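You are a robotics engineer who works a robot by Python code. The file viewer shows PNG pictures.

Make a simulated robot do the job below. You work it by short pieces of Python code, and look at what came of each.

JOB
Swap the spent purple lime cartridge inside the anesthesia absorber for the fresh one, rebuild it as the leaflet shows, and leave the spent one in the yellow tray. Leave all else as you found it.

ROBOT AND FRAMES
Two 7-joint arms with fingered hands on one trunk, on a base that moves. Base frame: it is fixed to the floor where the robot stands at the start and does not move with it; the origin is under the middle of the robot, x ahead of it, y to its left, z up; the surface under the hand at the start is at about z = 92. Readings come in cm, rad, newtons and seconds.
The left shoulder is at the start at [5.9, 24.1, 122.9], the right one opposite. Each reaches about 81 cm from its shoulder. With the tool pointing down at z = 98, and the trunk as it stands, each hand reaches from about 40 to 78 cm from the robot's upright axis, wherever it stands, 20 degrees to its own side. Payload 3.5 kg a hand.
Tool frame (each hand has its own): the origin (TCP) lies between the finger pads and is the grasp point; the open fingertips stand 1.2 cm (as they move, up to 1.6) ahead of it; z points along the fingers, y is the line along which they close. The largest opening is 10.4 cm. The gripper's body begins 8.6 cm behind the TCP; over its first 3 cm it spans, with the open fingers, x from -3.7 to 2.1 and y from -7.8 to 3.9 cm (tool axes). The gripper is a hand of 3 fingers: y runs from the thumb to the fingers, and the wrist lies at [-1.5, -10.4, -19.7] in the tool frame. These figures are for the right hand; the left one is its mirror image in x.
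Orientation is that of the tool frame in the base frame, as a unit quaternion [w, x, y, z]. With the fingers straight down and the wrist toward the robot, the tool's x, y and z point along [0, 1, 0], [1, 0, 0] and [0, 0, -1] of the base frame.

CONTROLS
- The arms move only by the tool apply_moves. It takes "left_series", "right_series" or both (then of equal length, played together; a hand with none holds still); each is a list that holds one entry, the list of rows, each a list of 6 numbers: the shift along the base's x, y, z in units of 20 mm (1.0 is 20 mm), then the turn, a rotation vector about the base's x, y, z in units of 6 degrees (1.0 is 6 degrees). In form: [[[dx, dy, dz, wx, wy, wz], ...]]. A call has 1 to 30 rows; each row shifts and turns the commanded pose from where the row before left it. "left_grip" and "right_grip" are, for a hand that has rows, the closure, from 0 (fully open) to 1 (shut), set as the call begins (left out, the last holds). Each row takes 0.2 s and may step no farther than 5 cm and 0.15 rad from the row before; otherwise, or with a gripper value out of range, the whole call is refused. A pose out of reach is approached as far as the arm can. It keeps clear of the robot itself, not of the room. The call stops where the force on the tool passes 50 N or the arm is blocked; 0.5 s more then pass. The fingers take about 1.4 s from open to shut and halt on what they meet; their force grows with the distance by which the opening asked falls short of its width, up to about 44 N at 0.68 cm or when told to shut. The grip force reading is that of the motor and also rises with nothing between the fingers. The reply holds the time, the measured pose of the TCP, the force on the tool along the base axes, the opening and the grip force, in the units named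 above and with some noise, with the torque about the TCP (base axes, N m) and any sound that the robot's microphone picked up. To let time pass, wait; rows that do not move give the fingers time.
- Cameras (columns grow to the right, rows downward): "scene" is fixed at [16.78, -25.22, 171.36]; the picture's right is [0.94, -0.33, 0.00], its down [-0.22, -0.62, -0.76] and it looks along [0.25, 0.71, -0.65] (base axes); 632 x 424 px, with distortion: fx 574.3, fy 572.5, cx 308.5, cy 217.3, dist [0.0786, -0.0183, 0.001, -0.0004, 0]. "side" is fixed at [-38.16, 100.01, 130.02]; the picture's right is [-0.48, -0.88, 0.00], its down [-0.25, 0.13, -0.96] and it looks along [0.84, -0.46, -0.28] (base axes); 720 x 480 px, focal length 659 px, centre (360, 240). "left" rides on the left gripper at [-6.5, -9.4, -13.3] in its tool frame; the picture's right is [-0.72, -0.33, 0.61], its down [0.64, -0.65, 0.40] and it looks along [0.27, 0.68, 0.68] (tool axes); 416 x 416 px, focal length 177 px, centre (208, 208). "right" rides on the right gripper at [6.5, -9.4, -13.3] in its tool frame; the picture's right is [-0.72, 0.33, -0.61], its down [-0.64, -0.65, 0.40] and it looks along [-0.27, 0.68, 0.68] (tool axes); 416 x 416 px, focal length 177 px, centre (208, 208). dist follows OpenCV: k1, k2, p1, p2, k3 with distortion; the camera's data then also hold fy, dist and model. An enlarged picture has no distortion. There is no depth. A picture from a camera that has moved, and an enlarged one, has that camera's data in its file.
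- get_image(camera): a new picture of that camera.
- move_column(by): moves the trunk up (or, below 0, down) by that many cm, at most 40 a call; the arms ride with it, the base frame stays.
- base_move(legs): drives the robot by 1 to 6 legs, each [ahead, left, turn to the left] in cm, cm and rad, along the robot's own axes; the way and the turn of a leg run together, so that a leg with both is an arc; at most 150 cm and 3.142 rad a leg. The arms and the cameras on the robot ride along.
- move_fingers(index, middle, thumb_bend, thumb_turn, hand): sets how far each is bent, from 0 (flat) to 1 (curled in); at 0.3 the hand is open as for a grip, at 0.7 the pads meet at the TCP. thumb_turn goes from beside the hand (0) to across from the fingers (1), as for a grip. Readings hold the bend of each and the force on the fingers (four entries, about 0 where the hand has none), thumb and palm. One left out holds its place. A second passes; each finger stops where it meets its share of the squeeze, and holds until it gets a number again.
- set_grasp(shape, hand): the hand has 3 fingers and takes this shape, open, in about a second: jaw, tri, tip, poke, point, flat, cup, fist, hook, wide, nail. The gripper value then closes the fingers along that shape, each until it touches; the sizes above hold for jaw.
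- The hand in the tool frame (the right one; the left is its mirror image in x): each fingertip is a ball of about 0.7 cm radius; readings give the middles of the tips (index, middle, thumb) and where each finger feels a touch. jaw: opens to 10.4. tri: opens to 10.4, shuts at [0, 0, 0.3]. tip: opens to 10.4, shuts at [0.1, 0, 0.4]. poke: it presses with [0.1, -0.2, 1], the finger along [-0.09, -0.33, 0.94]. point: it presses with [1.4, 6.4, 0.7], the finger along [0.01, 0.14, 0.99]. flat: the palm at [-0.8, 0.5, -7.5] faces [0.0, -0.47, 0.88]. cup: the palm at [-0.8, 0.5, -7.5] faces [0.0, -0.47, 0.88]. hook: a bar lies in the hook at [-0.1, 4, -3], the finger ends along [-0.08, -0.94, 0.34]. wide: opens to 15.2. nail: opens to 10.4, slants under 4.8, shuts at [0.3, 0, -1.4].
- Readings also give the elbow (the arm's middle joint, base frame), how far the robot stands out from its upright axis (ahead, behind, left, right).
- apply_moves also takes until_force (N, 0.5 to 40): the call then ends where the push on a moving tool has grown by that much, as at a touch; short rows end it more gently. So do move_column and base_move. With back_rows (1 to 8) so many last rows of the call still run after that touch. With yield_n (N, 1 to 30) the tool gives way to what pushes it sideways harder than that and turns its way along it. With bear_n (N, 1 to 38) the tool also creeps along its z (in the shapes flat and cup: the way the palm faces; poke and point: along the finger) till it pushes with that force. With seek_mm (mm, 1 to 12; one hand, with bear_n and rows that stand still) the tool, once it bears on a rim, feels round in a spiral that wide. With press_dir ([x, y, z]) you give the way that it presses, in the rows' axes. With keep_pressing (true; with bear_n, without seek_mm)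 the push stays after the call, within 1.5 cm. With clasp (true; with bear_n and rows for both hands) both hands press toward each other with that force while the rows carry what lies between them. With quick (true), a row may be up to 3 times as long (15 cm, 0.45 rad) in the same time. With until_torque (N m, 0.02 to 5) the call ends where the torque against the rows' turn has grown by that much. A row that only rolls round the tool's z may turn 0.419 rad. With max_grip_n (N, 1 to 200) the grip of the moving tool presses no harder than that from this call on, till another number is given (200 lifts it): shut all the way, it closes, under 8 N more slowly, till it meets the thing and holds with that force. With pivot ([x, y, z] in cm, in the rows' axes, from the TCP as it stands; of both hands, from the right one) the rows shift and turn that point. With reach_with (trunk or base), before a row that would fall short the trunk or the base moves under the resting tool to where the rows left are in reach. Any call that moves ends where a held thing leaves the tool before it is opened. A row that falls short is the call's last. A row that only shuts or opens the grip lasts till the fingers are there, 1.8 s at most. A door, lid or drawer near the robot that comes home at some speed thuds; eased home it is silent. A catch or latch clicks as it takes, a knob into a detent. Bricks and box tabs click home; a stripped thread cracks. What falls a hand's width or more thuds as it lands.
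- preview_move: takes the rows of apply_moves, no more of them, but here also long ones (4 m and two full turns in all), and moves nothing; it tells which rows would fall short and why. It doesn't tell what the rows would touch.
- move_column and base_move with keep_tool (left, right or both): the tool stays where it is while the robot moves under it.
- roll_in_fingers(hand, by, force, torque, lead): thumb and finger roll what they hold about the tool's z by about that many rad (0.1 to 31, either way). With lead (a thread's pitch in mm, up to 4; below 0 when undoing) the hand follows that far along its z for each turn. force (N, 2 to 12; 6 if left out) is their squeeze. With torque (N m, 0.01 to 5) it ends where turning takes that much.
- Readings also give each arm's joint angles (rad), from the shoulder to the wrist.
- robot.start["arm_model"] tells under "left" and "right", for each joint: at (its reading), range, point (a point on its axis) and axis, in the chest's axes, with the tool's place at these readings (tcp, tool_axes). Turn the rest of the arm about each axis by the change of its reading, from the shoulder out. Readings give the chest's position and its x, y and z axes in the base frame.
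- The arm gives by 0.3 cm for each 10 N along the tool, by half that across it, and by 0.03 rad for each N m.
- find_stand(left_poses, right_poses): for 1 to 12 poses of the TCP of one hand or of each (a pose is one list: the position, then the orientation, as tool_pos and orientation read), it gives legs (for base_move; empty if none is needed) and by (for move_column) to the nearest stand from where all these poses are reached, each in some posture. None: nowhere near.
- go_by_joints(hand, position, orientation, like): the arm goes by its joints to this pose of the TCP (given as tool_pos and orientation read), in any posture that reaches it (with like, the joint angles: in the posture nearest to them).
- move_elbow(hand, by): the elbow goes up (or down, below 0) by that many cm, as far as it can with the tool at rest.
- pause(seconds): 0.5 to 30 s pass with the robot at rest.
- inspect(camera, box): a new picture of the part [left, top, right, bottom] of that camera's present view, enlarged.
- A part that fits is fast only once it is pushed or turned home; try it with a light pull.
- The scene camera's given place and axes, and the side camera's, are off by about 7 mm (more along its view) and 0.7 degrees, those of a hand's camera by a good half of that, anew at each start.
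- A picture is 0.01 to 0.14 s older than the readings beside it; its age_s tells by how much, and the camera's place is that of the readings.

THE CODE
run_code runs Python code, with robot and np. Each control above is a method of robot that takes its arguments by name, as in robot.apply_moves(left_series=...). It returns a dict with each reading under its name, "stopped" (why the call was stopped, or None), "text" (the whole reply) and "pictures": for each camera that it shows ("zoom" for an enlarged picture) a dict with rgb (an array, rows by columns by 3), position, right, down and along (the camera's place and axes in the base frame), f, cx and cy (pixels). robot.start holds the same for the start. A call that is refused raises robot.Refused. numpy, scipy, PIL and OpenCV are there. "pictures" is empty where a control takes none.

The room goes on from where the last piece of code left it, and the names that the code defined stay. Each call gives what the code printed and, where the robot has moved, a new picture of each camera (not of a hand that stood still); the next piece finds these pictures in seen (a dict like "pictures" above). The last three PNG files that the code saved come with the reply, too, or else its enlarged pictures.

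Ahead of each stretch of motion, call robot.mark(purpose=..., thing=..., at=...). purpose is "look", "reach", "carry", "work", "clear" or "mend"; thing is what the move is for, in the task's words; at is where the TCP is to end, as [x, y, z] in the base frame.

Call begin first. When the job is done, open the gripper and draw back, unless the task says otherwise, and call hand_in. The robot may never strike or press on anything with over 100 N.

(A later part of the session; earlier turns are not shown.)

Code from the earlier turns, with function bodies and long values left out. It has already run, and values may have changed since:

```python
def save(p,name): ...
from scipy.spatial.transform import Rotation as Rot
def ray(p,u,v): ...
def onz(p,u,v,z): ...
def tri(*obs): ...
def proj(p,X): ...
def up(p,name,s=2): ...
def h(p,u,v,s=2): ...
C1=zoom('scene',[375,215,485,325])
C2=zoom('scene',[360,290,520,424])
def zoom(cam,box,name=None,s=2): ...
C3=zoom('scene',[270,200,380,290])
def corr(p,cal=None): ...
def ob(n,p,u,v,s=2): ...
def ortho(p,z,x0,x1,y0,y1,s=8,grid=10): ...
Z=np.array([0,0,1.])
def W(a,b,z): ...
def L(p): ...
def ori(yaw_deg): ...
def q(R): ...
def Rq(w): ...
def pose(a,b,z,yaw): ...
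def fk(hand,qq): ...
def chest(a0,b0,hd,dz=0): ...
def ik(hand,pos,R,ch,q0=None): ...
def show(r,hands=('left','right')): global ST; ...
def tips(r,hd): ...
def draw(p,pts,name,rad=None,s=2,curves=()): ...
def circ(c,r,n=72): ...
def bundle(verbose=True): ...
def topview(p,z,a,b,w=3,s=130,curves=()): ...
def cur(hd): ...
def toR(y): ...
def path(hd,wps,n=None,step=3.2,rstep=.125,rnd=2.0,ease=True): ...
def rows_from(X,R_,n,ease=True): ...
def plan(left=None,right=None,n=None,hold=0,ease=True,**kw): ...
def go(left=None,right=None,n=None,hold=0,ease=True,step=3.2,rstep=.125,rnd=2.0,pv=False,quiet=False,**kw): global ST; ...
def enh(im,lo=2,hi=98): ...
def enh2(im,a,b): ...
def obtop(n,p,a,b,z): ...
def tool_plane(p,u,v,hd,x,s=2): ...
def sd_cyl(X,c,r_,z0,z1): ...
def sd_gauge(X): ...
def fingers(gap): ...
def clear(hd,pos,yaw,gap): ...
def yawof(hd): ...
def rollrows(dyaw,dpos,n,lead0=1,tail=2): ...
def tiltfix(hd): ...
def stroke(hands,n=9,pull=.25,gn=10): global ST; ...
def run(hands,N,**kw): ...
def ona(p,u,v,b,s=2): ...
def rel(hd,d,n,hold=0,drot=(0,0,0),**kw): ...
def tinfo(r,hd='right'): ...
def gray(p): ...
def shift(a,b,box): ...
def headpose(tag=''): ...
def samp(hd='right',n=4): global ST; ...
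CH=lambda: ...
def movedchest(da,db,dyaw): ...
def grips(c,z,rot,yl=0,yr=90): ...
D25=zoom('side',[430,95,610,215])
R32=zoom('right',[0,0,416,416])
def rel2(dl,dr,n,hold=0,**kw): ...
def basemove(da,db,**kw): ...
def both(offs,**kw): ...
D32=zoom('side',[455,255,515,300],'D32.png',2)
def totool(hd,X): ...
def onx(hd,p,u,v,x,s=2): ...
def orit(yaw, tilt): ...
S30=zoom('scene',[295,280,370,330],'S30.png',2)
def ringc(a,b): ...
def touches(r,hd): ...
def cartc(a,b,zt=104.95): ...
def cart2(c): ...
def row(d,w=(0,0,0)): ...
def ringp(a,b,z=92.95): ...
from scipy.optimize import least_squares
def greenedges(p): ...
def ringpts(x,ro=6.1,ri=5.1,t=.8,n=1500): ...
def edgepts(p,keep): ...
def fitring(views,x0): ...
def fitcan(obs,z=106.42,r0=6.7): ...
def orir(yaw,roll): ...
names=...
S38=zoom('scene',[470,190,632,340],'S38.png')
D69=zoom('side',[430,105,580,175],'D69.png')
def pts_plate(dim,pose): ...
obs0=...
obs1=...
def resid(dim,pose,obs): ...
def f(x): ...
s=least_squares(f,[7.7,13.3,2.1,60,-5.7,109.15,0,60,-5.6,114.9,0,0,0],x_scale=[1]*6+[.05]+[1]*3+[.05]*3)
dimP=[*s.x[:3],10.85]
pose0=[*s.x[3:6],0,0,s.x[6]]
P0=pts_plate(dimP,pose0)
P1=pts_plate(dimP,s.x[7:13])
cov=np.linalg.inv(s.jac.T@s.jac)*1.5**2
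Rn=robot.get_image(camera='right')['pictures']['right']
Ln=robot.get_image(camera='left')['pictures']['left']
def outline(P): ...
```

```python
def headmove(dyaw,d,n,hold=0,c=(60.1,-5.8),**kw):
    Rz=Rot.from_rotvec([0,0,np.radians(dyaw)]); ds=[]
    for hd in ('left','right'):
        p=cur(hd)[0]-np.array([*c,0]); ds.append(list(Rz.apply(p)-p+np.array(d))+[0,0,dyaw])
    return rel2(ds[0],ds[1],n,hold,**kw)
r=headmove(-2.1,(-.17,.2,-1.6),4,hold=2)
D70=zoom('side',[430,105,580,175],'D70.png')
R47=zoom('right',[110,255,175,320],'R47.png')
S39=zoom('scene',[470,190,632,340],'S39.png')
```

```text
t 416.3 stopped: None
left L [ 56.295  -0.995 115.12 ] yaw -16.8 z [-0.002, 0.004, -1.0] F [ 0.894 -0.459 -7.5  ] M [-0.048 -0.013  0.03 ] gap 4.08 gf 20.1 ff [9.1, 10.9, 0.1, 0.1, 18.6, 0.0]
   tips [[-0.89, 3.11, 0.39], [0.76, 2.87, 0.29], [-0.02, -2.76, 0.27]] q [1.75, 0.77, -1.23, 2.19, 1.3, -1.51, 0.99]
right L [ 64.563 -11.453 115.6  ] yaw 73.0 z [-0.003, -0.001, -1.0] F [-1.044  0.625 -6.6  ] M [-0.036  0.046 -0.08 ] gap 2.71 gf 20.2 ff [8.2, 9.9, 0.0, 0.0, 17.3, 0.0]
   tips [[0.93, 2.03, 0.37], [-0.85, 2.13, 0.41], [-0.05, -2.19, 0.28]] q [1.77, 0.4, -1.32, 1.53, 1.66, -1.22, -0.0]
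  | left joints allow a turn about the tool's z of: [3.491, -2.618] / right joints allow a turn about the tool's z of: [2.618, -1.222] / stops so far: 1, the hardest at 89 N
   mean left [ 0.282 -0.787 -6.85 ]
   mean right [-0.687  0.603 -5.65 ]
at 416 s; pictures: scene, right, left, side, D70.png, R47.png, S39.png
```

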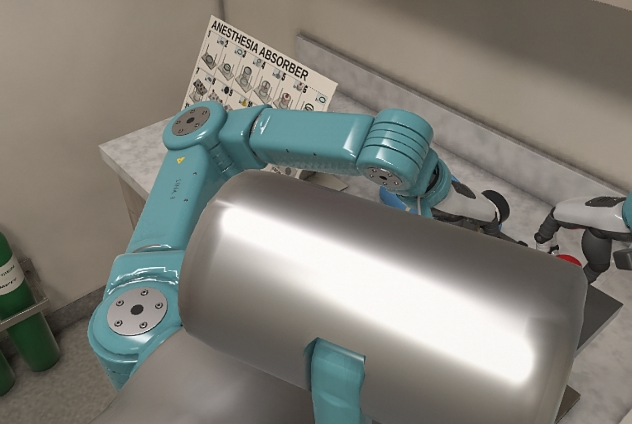

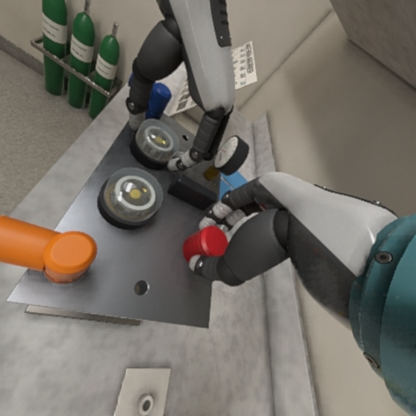

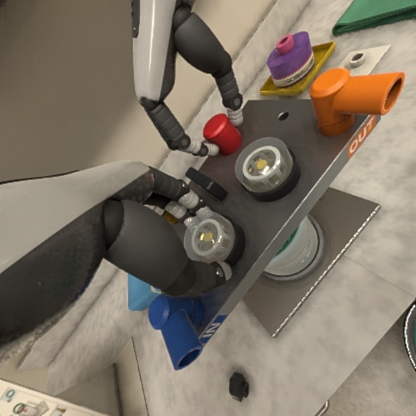

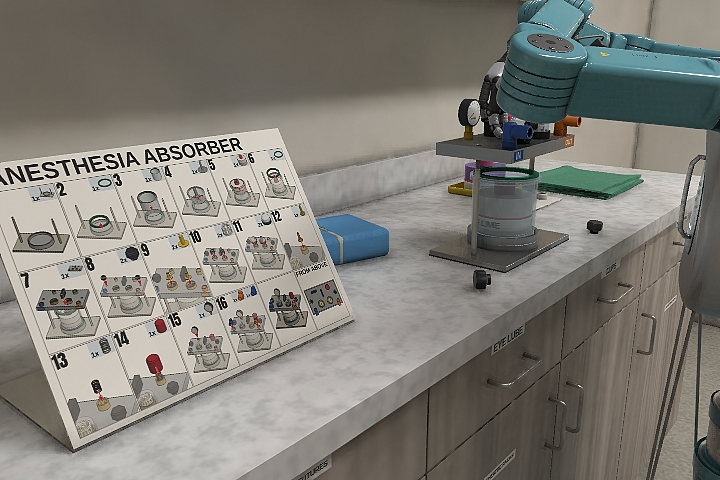

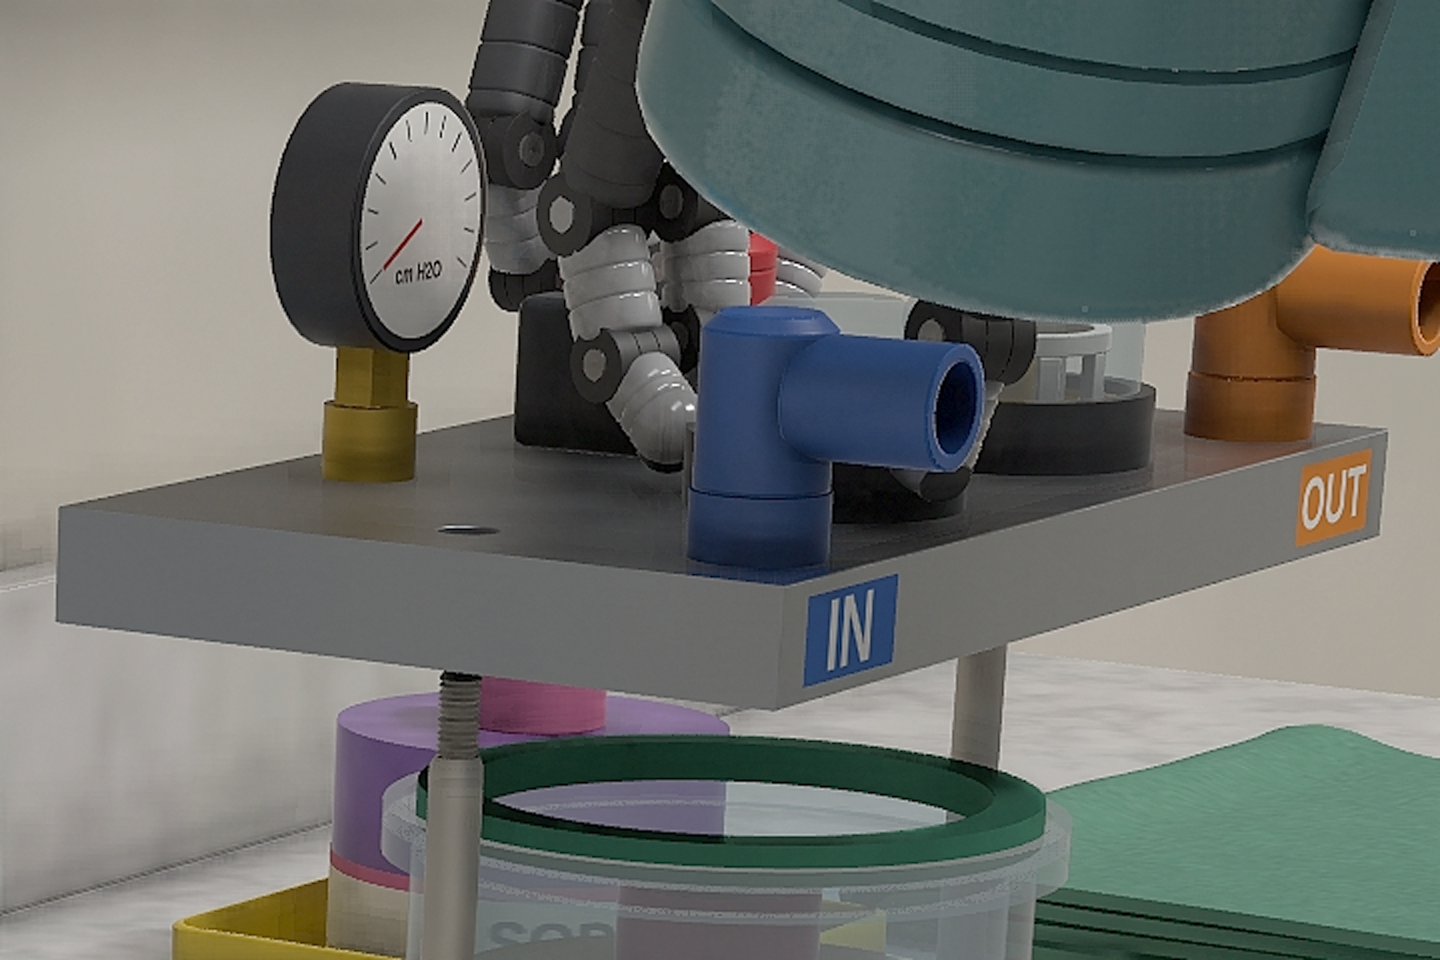

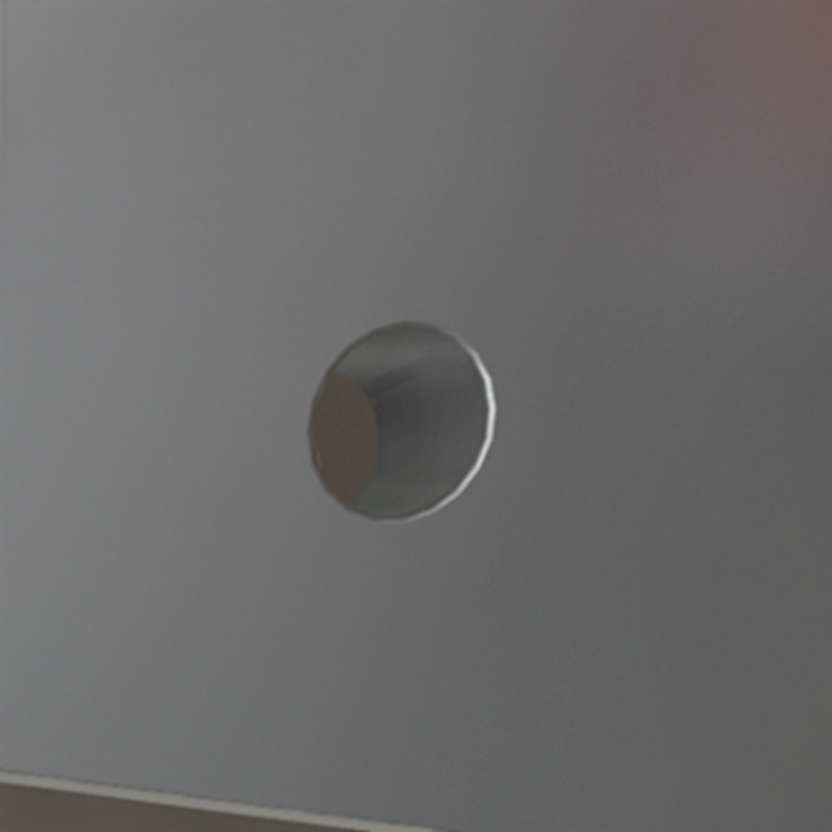

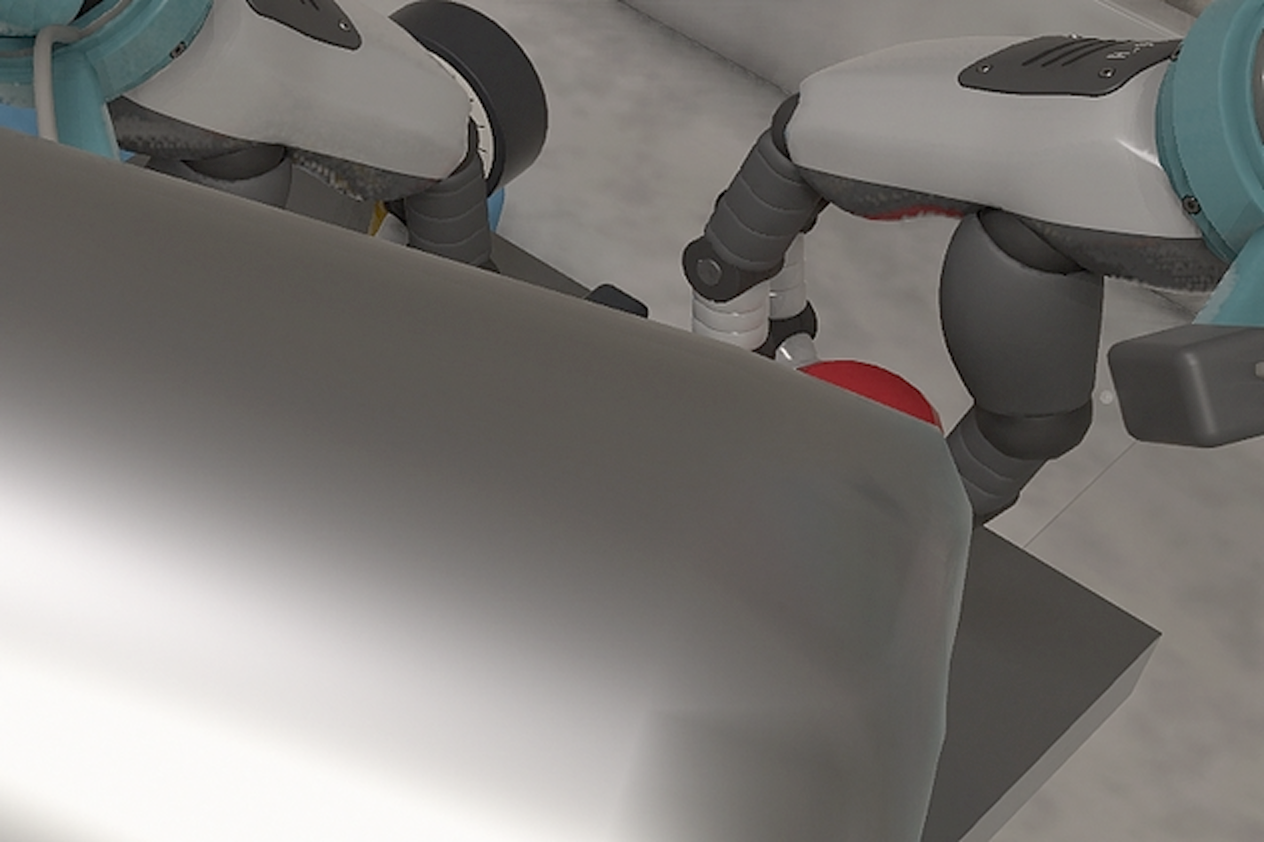

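```python
r=rel2((0.02,0,-1.5),(0.02,0,-1.5),4,hold=2,until_force=5)
R48=zoom('right',[110,255,175,320],'R48.png')
D71=zoom('side',[430,115,580,185],'D71.png')
```

```text
t 417.6 stopped: None
left L [ 56.229  -1.055 113.44 ] yaw -16.7 z [-0.004, 0.003, -1.0] F [ 0.502 -0.09  -8.   ] M [-0.017 -0.015  0.09 ] gap 4.08 gf 20.2 ff [9.1, 11.1, 0.0, 0.0, 18.8, 0.0]
   tips [[-0.89, 3.11, 0.39], [0.86, 2.79, 0.44], [0.01, -2.93, 0.31]] q [1.71, 0.78, -1.25, 2.21, 1.25, -1.49, 1.0]
right L [ 64.527 -11.493 114.31 ] yaw 73.0 z [-0.003, -0.001, -1.0] F [-0.189  0.612 -5.4  ] M [-0.043  0.028 -0.06 ] gap 2.7 gf 19.9 ff [7.8, 9.8, 0.1, 0.0, 17.2, 0.0]
   tips [[0.87, 1.89, 0.42], [-0.85, 2.13, 0.41], [-0.05, -2.19, 0.28]] q [1.74, 0.41, -1.33, 1.55, 1.63, -1.19, 0.0]
  | left joints allow a turn about the tool's z of: [3.665, -2.618] / right joints allow a turn about the tool's z of: [2.793, -1.222] / stops so far: 1, the hardest at 89 N
   mean left [ 0.239 -0.567 -6.83 ]
   mean right [-0.499  0.207 -5.32 ]
at 418 s; pictures: scene, right, left, side, R48.png, D71.png
```

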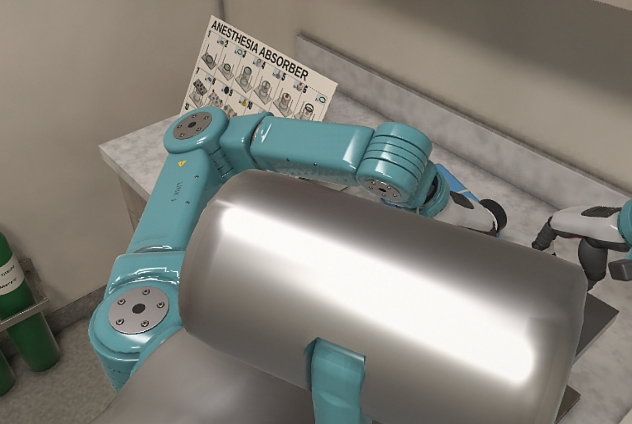

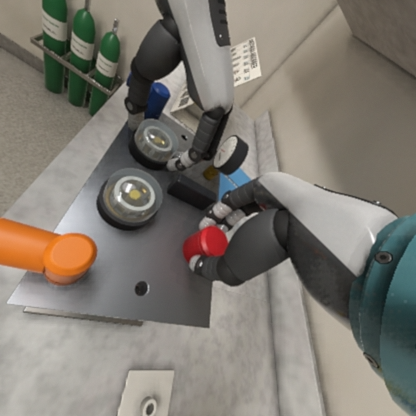

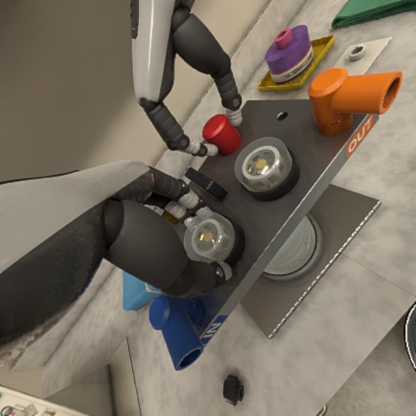

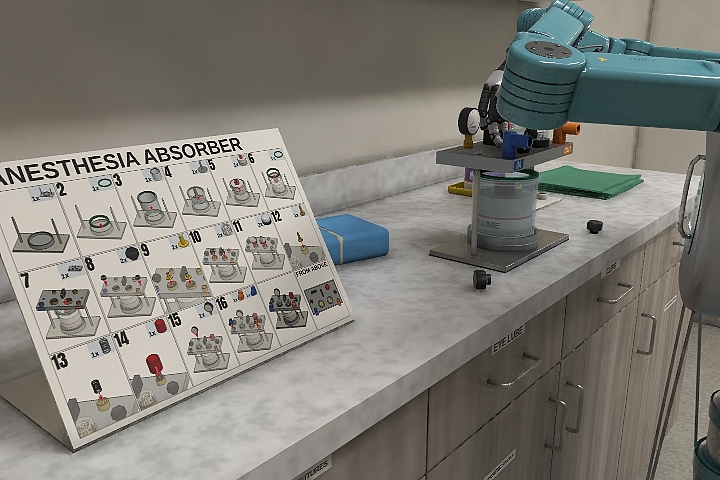

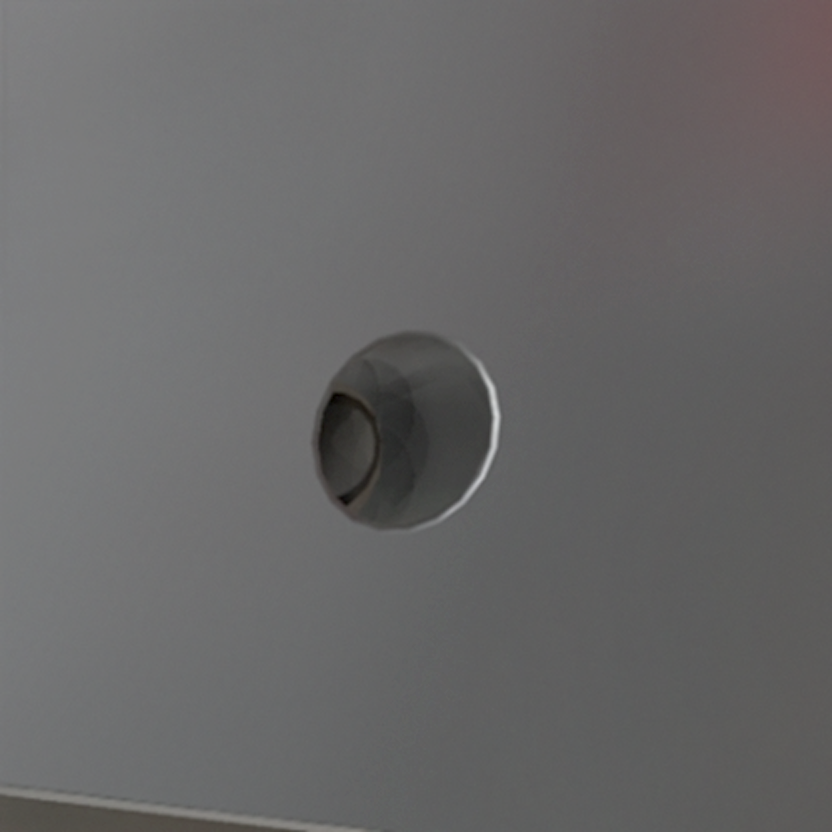

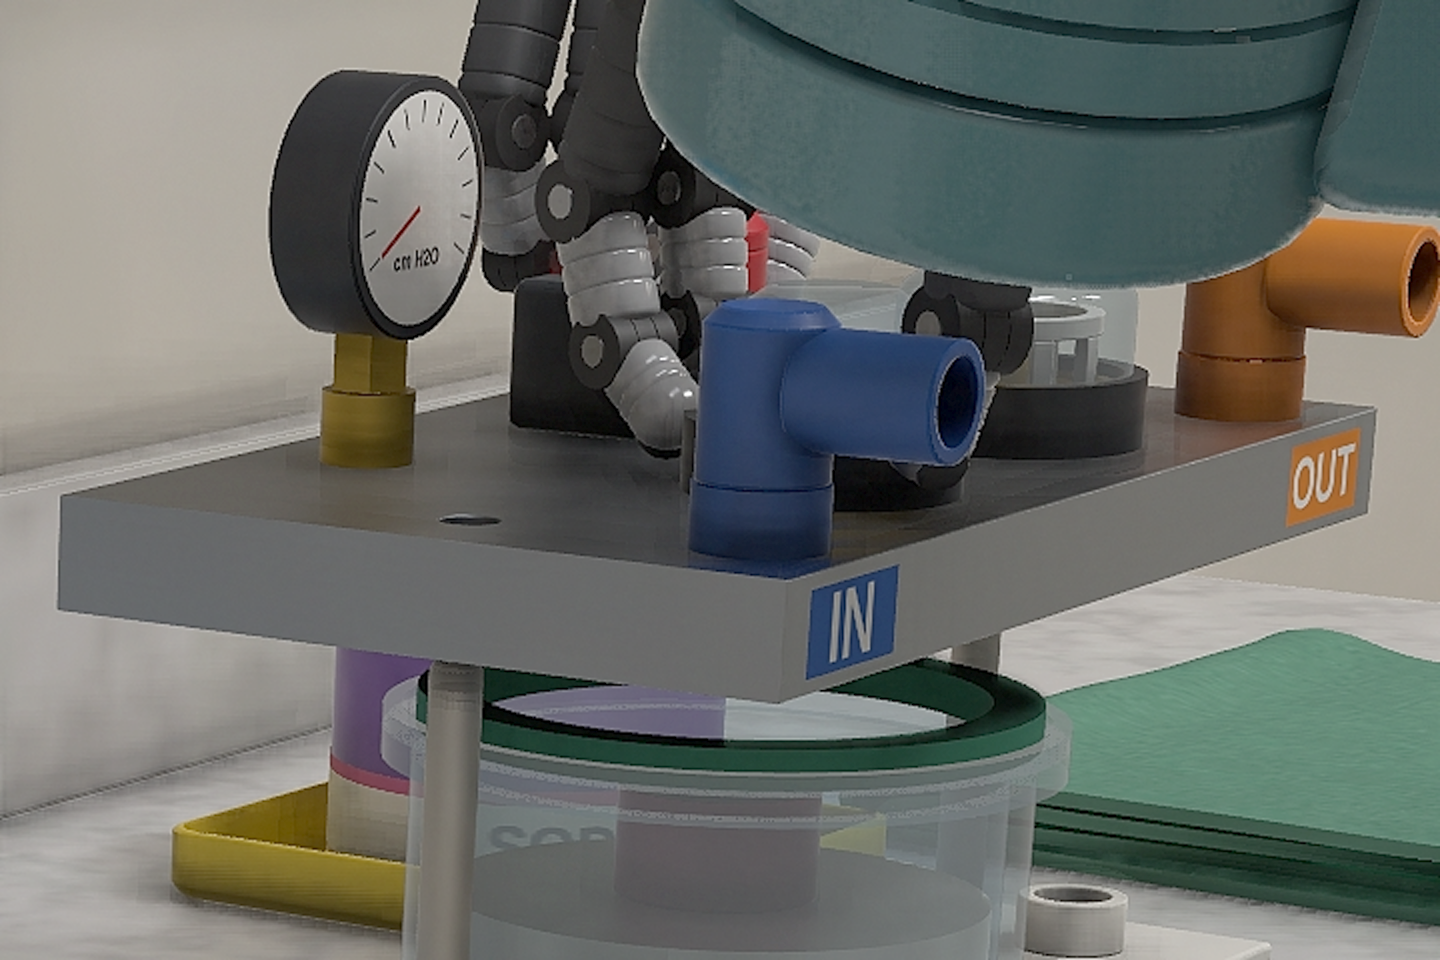

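```python
ds=[]
for hd,dz in (('left',-.35),('right',-.5)):
    p=cur(hd)[0]-np.array([60.1,-5.8,0]); ds.append(Rot.from_rotvec([0,0,np.radians(-.7)]).apply(p)-p+np.array([0.02,0,dz]))
ser=lambda d:[[row(d,(0,0,-.7))]+[row((0,0,-.42))]*6+[row((0,0,0))]*2]
r=robot.apply_moves(left_series=ser(ds[0]),right_series=ser(ds[1]),until_force=7); show(r)
D72=zoom('side',[430,115,610,235]); draw(D72,[],'D72o.png',curves=outline(P0)[:2])
R49=zoom('right',[110,255,175,320],'R49.png')
```

```text
t 419.6 stopped: None
left L [ 56.379  -1.028 110.95 ] yaw -17.5 z [-0.001, 0.002, -1.0] F [ 0.239 -2.673 -1.1  ] M [0.026 0.011 0.05 ] gap 4.15 gf 19.9 ff [9.7, 11.2, 0.0, 0.1, 18.7, 0.0]
   tips [[-0.89, 3.11, 0.39], [0.86, 2.79, 0.44], [-0.17, -2.83, 0.28]] q [1.65, 0.8, -1.28, 2.23, 1.18, -1.44, 1.0]
right L [ 64.531 -11.537 111.54 ] yaw 72.4 z [-0.001, 0.003, -1.0] F [0.263 2.583 0.1  ] M [-0.015 -0.037 -0.07 ] gap 2.71 gf 19.8 ff [8.6, 11.4, 0.0, 0.0, 17.2, 0.1]
   tips [[0.87, 1.89, 0.42], [-0.85, 2.13, 0.41], [-0.05, -2.19, 0.28]] q [1.69, 0.42, -1.35, 1.59, 1.58, -1.15, 0.02]
  | left joints allow a turn about the tool's z of: [3.665, -2.618] / right joints allow a turn about the tool's z of: [2.793, -1.396] / stops so far: 1, the hardest at 89 N
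at 420 s; pictures: scene, right, left, side, D72o.png, R49.png
```

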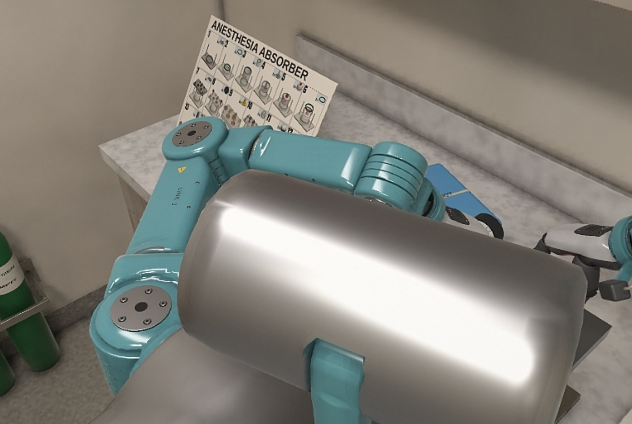

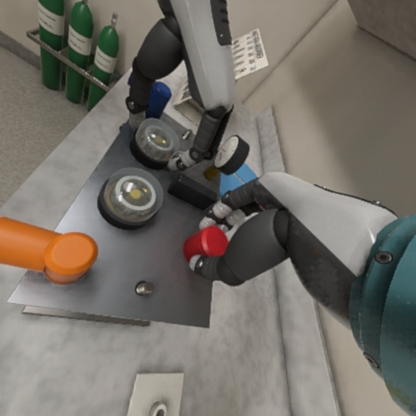

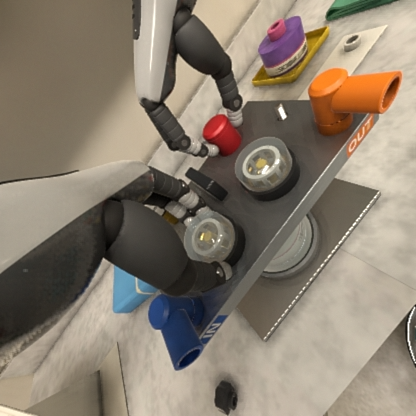

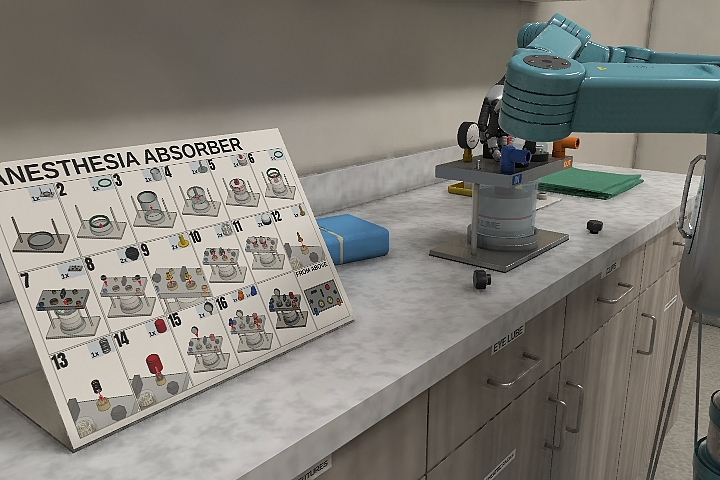

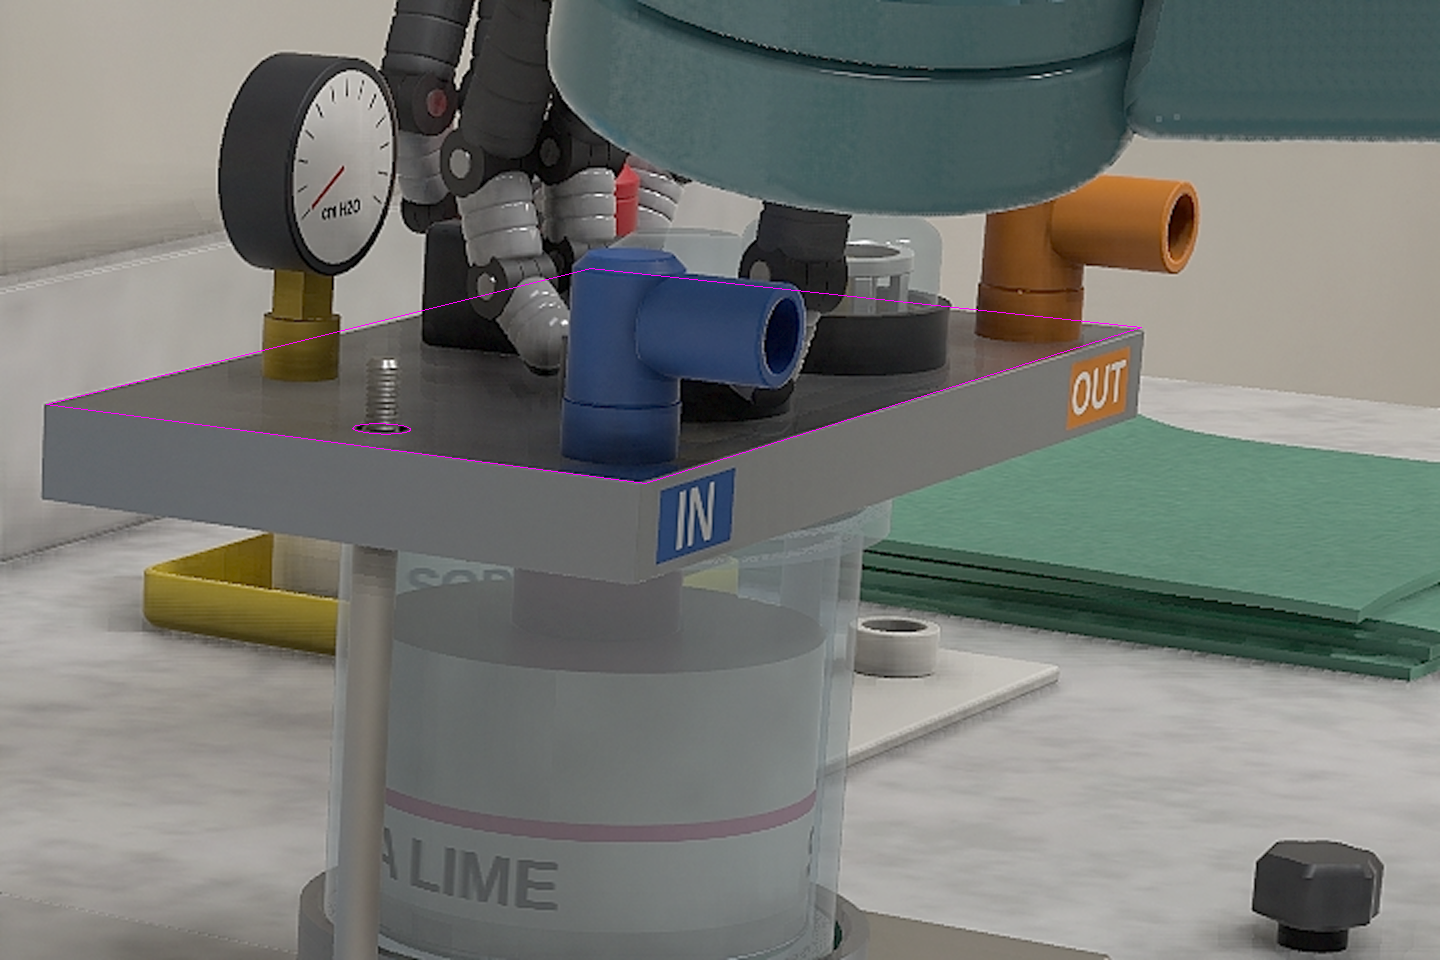

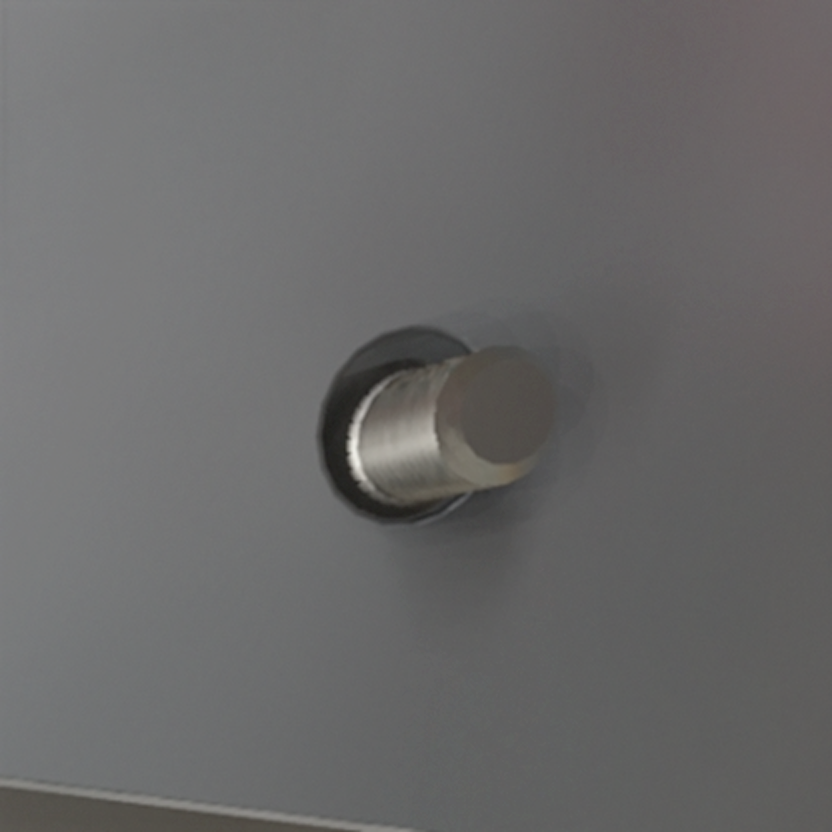

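```python
pl,_=cur('left'); pr_,_=cur('right')
robot.mark(purpose='clear',thing='absorber head',at=list(map(float,W(pl[0],pl[1],120))))
ser=[[row((0,0,0))]*3+[row((0,0,1)),row((0,0,2.4)),row((0,0,3)),row((0,0,2.4))]]
r=robot.apply_moves(left_series=ser,right_series=ser,left_grip=.38,right_grip=.54); show(r)
Xb,e=tri(h(corr(S30),607,508),h(corr(D32),835,521)); print('boss end',L(Xb),e)
def knobc(pb,yaw,ph,pitch=0):
    ax=W(np.cos(np.radians(yaw))*np.cos(np.radians(pitch)),np.sin(np.radians(yaw))*np.cos(np.radians(pitch)),np.sin(np.radians(pitch))); e1=np.cross(Z,ax); 
    e1=e1/np.linalg.norm(e1) if np.linalg.norm(e1)>1e-6 else W(-np.sin(np.radians(yaw)),np.cos(np.radians(yaw)),0)
    e2=np.cross(ax,e1); t=np.linspace(0,2*np.pi,121)[:,None]
    ring=lambda s,r_,k:W(*pb)+s*ax+(r_+k*np.cos(6*(t-np.radians(ph))))*(np.cos(t)*e1+np.sin(t)*e2)
    return [ring(0,.8,0),ring(0,.42,0),ring(.95,1.5,.1),ring(2.3,1.5,.1),ring(2.6,1.22,.07)]
cv=knobc(L(Xb),38,0)
draw(S30,[],'S30o.png',curves=cv); draw(D32,[],'D32o.png',curves=cv)
```

```text
t 423.9 stopped: None
left L [ 56.293  -0.919 119.53 ] yaw -17.6 z [-0.001, 0.002, -1.0] F [-0.037 -0.093  0.2  ] M [ 0.026  0.011 -0.01 ] gap 6.49 gf 0.0 ff [0.0, 0.0, 0.0, 0.0, 0.0, 0.0]
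   tips [[-0.9, 3.84, 0.37], [0.9, 3.95, 0.43], [0.03, -3.97, 0.31]] q [1.81, 0.74, -1.16, 2.11, 1.4, -1.58, 0.93]
right L [ 64.573 -11.511 119.9  ] yaw 72.6 z [-0.002, 0.001, -1.0] F [-0.209  0.834  0.9  ] M [0.   0.   0.03] gap 4.65 gf 0.0 ff [0.0, 0.0, 0.0, 0.0, 0.0, 0.0]
   tips [[0.76, 3.11, 0.41], [-0.9, 3.13, 0.31], [-0.04, -3.16, 0.31]] q [1.83, 0.36, -1.25, 1.46, 1.69, -1.31, -0.0]
  | left joints allow a turn about the tool's z of: [3.316, -2.793] / right joints allow a turn about the tool's z of: [2.618, -1.047] / stops so far: 1, the hardest at 89 N
boss end [50.137 16.261 93.56 ] [0.035 0.035]
at 424 s; pictures: scene, right, left, side, S30o.png, D32o.png
```

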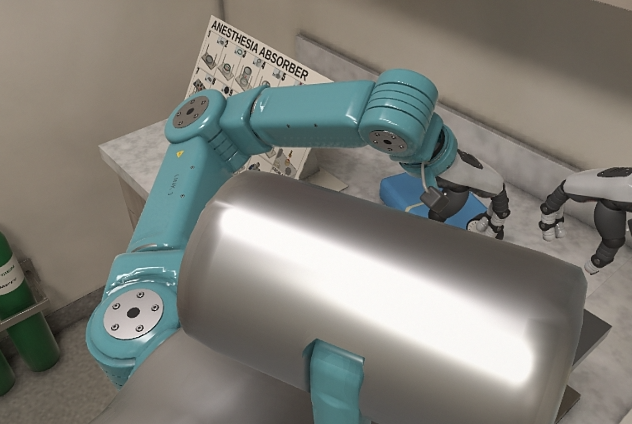

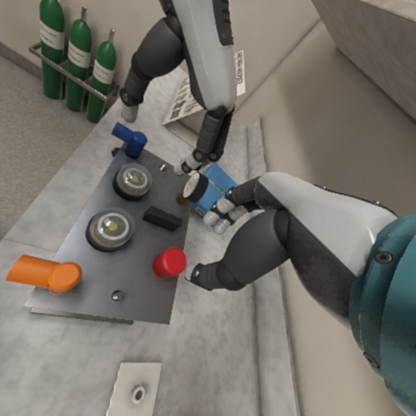

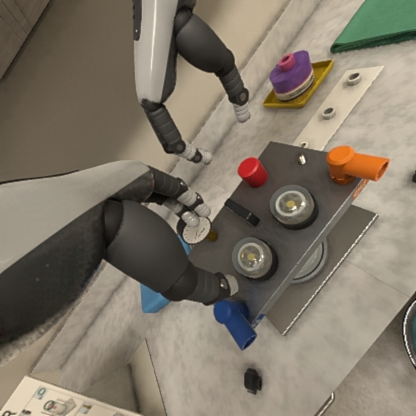

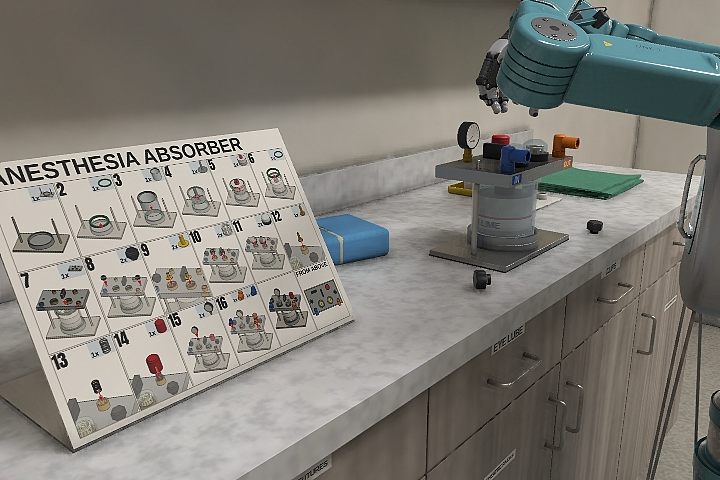

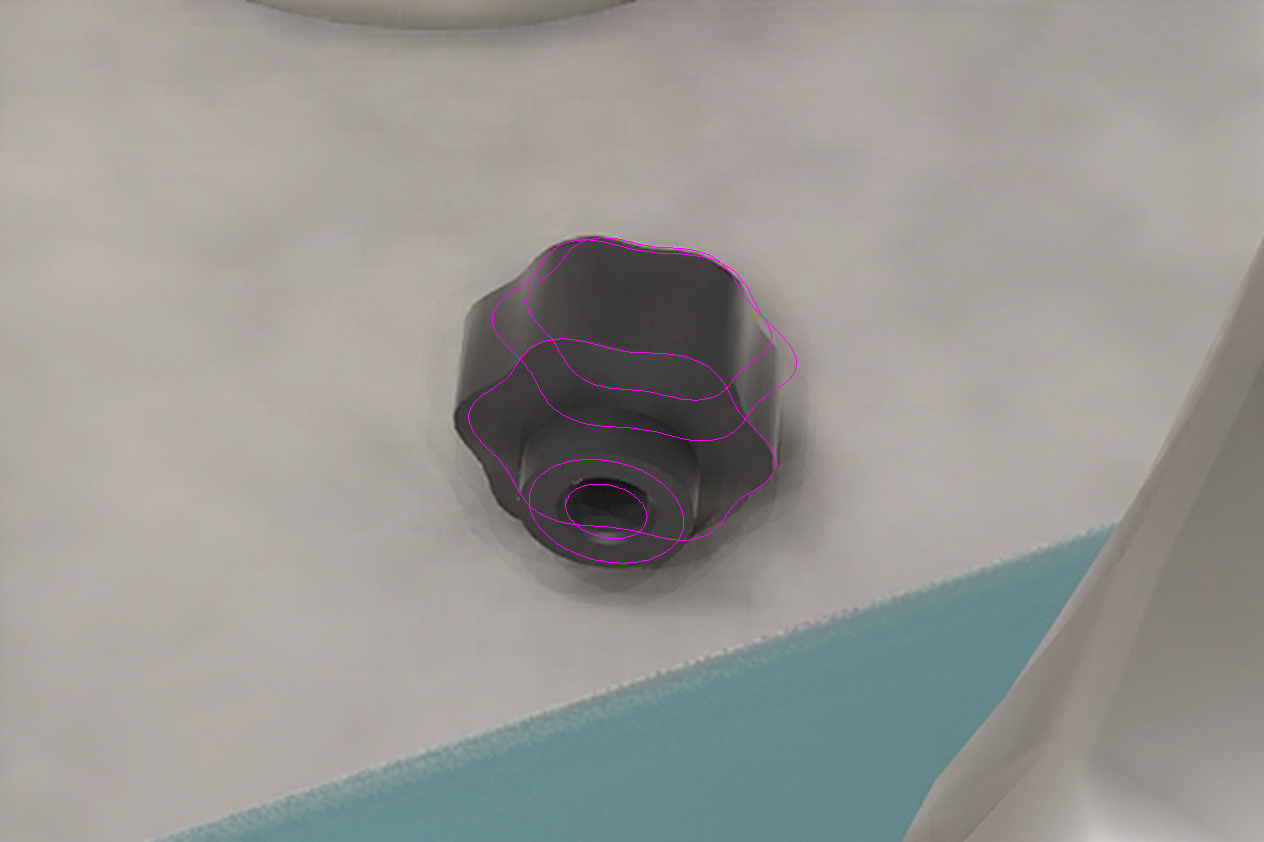

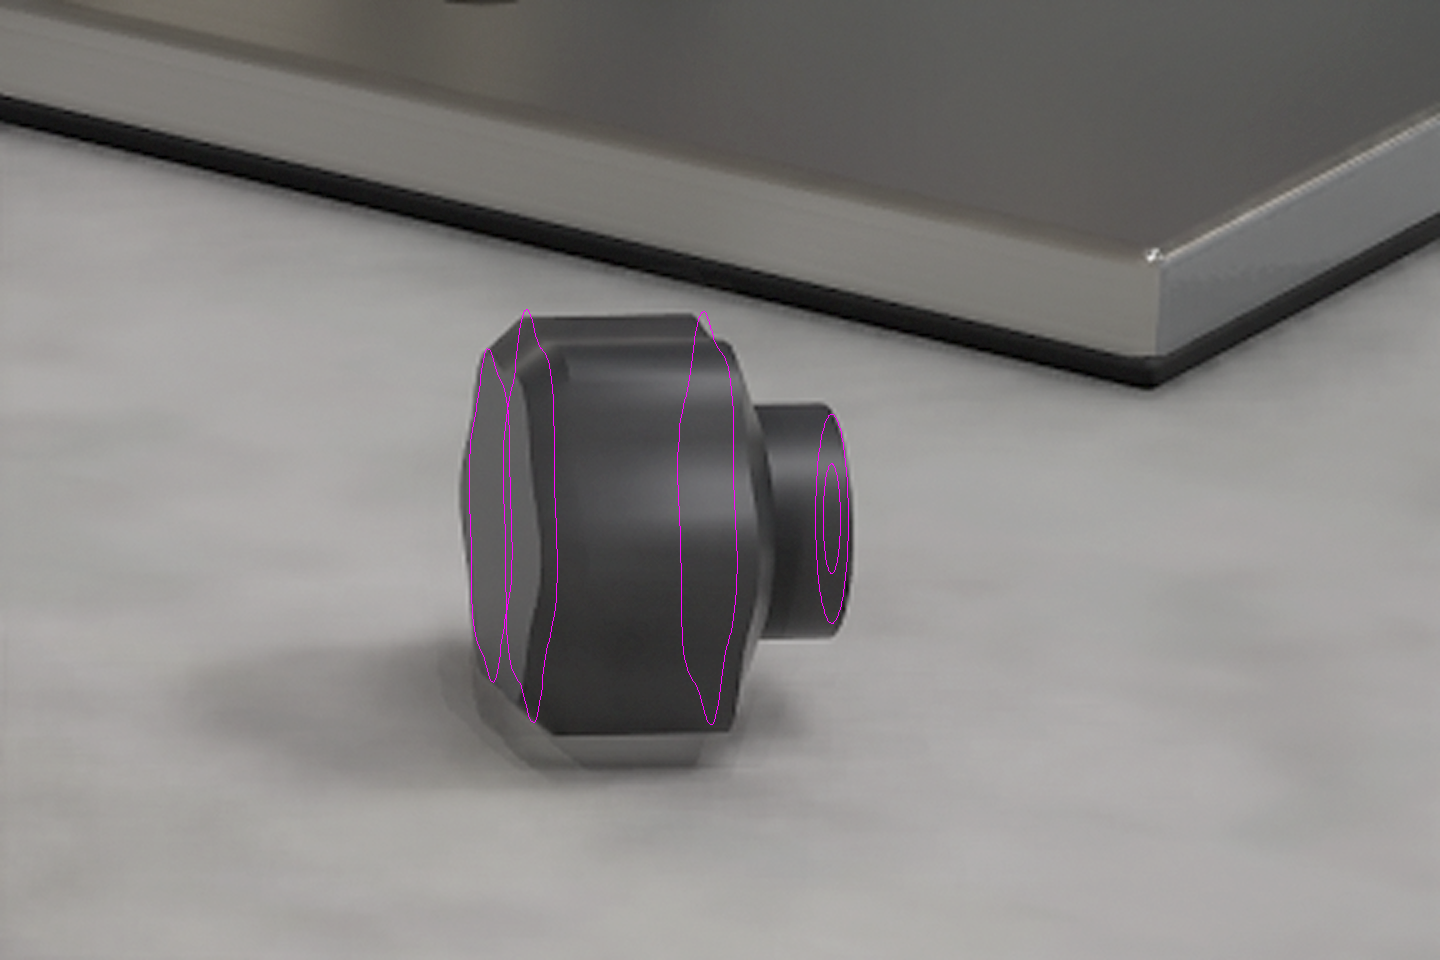

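```python
sc=dict(robot.get_image(camera='scene')['pictures']['scene'],cam='scene'); sd=dict(robot.get_image(camera='side')['pictures']['side'],cam='side')
for a_,b_ in [((282,222),(355,321)),((338,83),(279,128))]:
    X,e=tri((corr(sc),*a_),(corr(sd),*b_)); print('leaflet',L(X),e)
print('leaflet foot',L(onz(corr(sc),347,187,92.1)))
D73=zoom('side',[430,110,590,200],'D73.png')
Ln=dict(robot.get_image(camera='left')['pictures']['left'],cam='left'); Rn=dict(robot.get_image(camera='right')['pictures']['right'],cam='right')
up(Ln,'Ln.png',3); up(Rn,'Rn.png',3)
```

```text
leaflet [58.6   40.604 92.195] [0.291 0.291]
leaflet [ 73.165  40.43  118.779] [0.122 0.122]
leaflet foot [77.118 40.624 92.1  ]
at 424 s; pictures: D73.png, Ln.png, Rn.png
```

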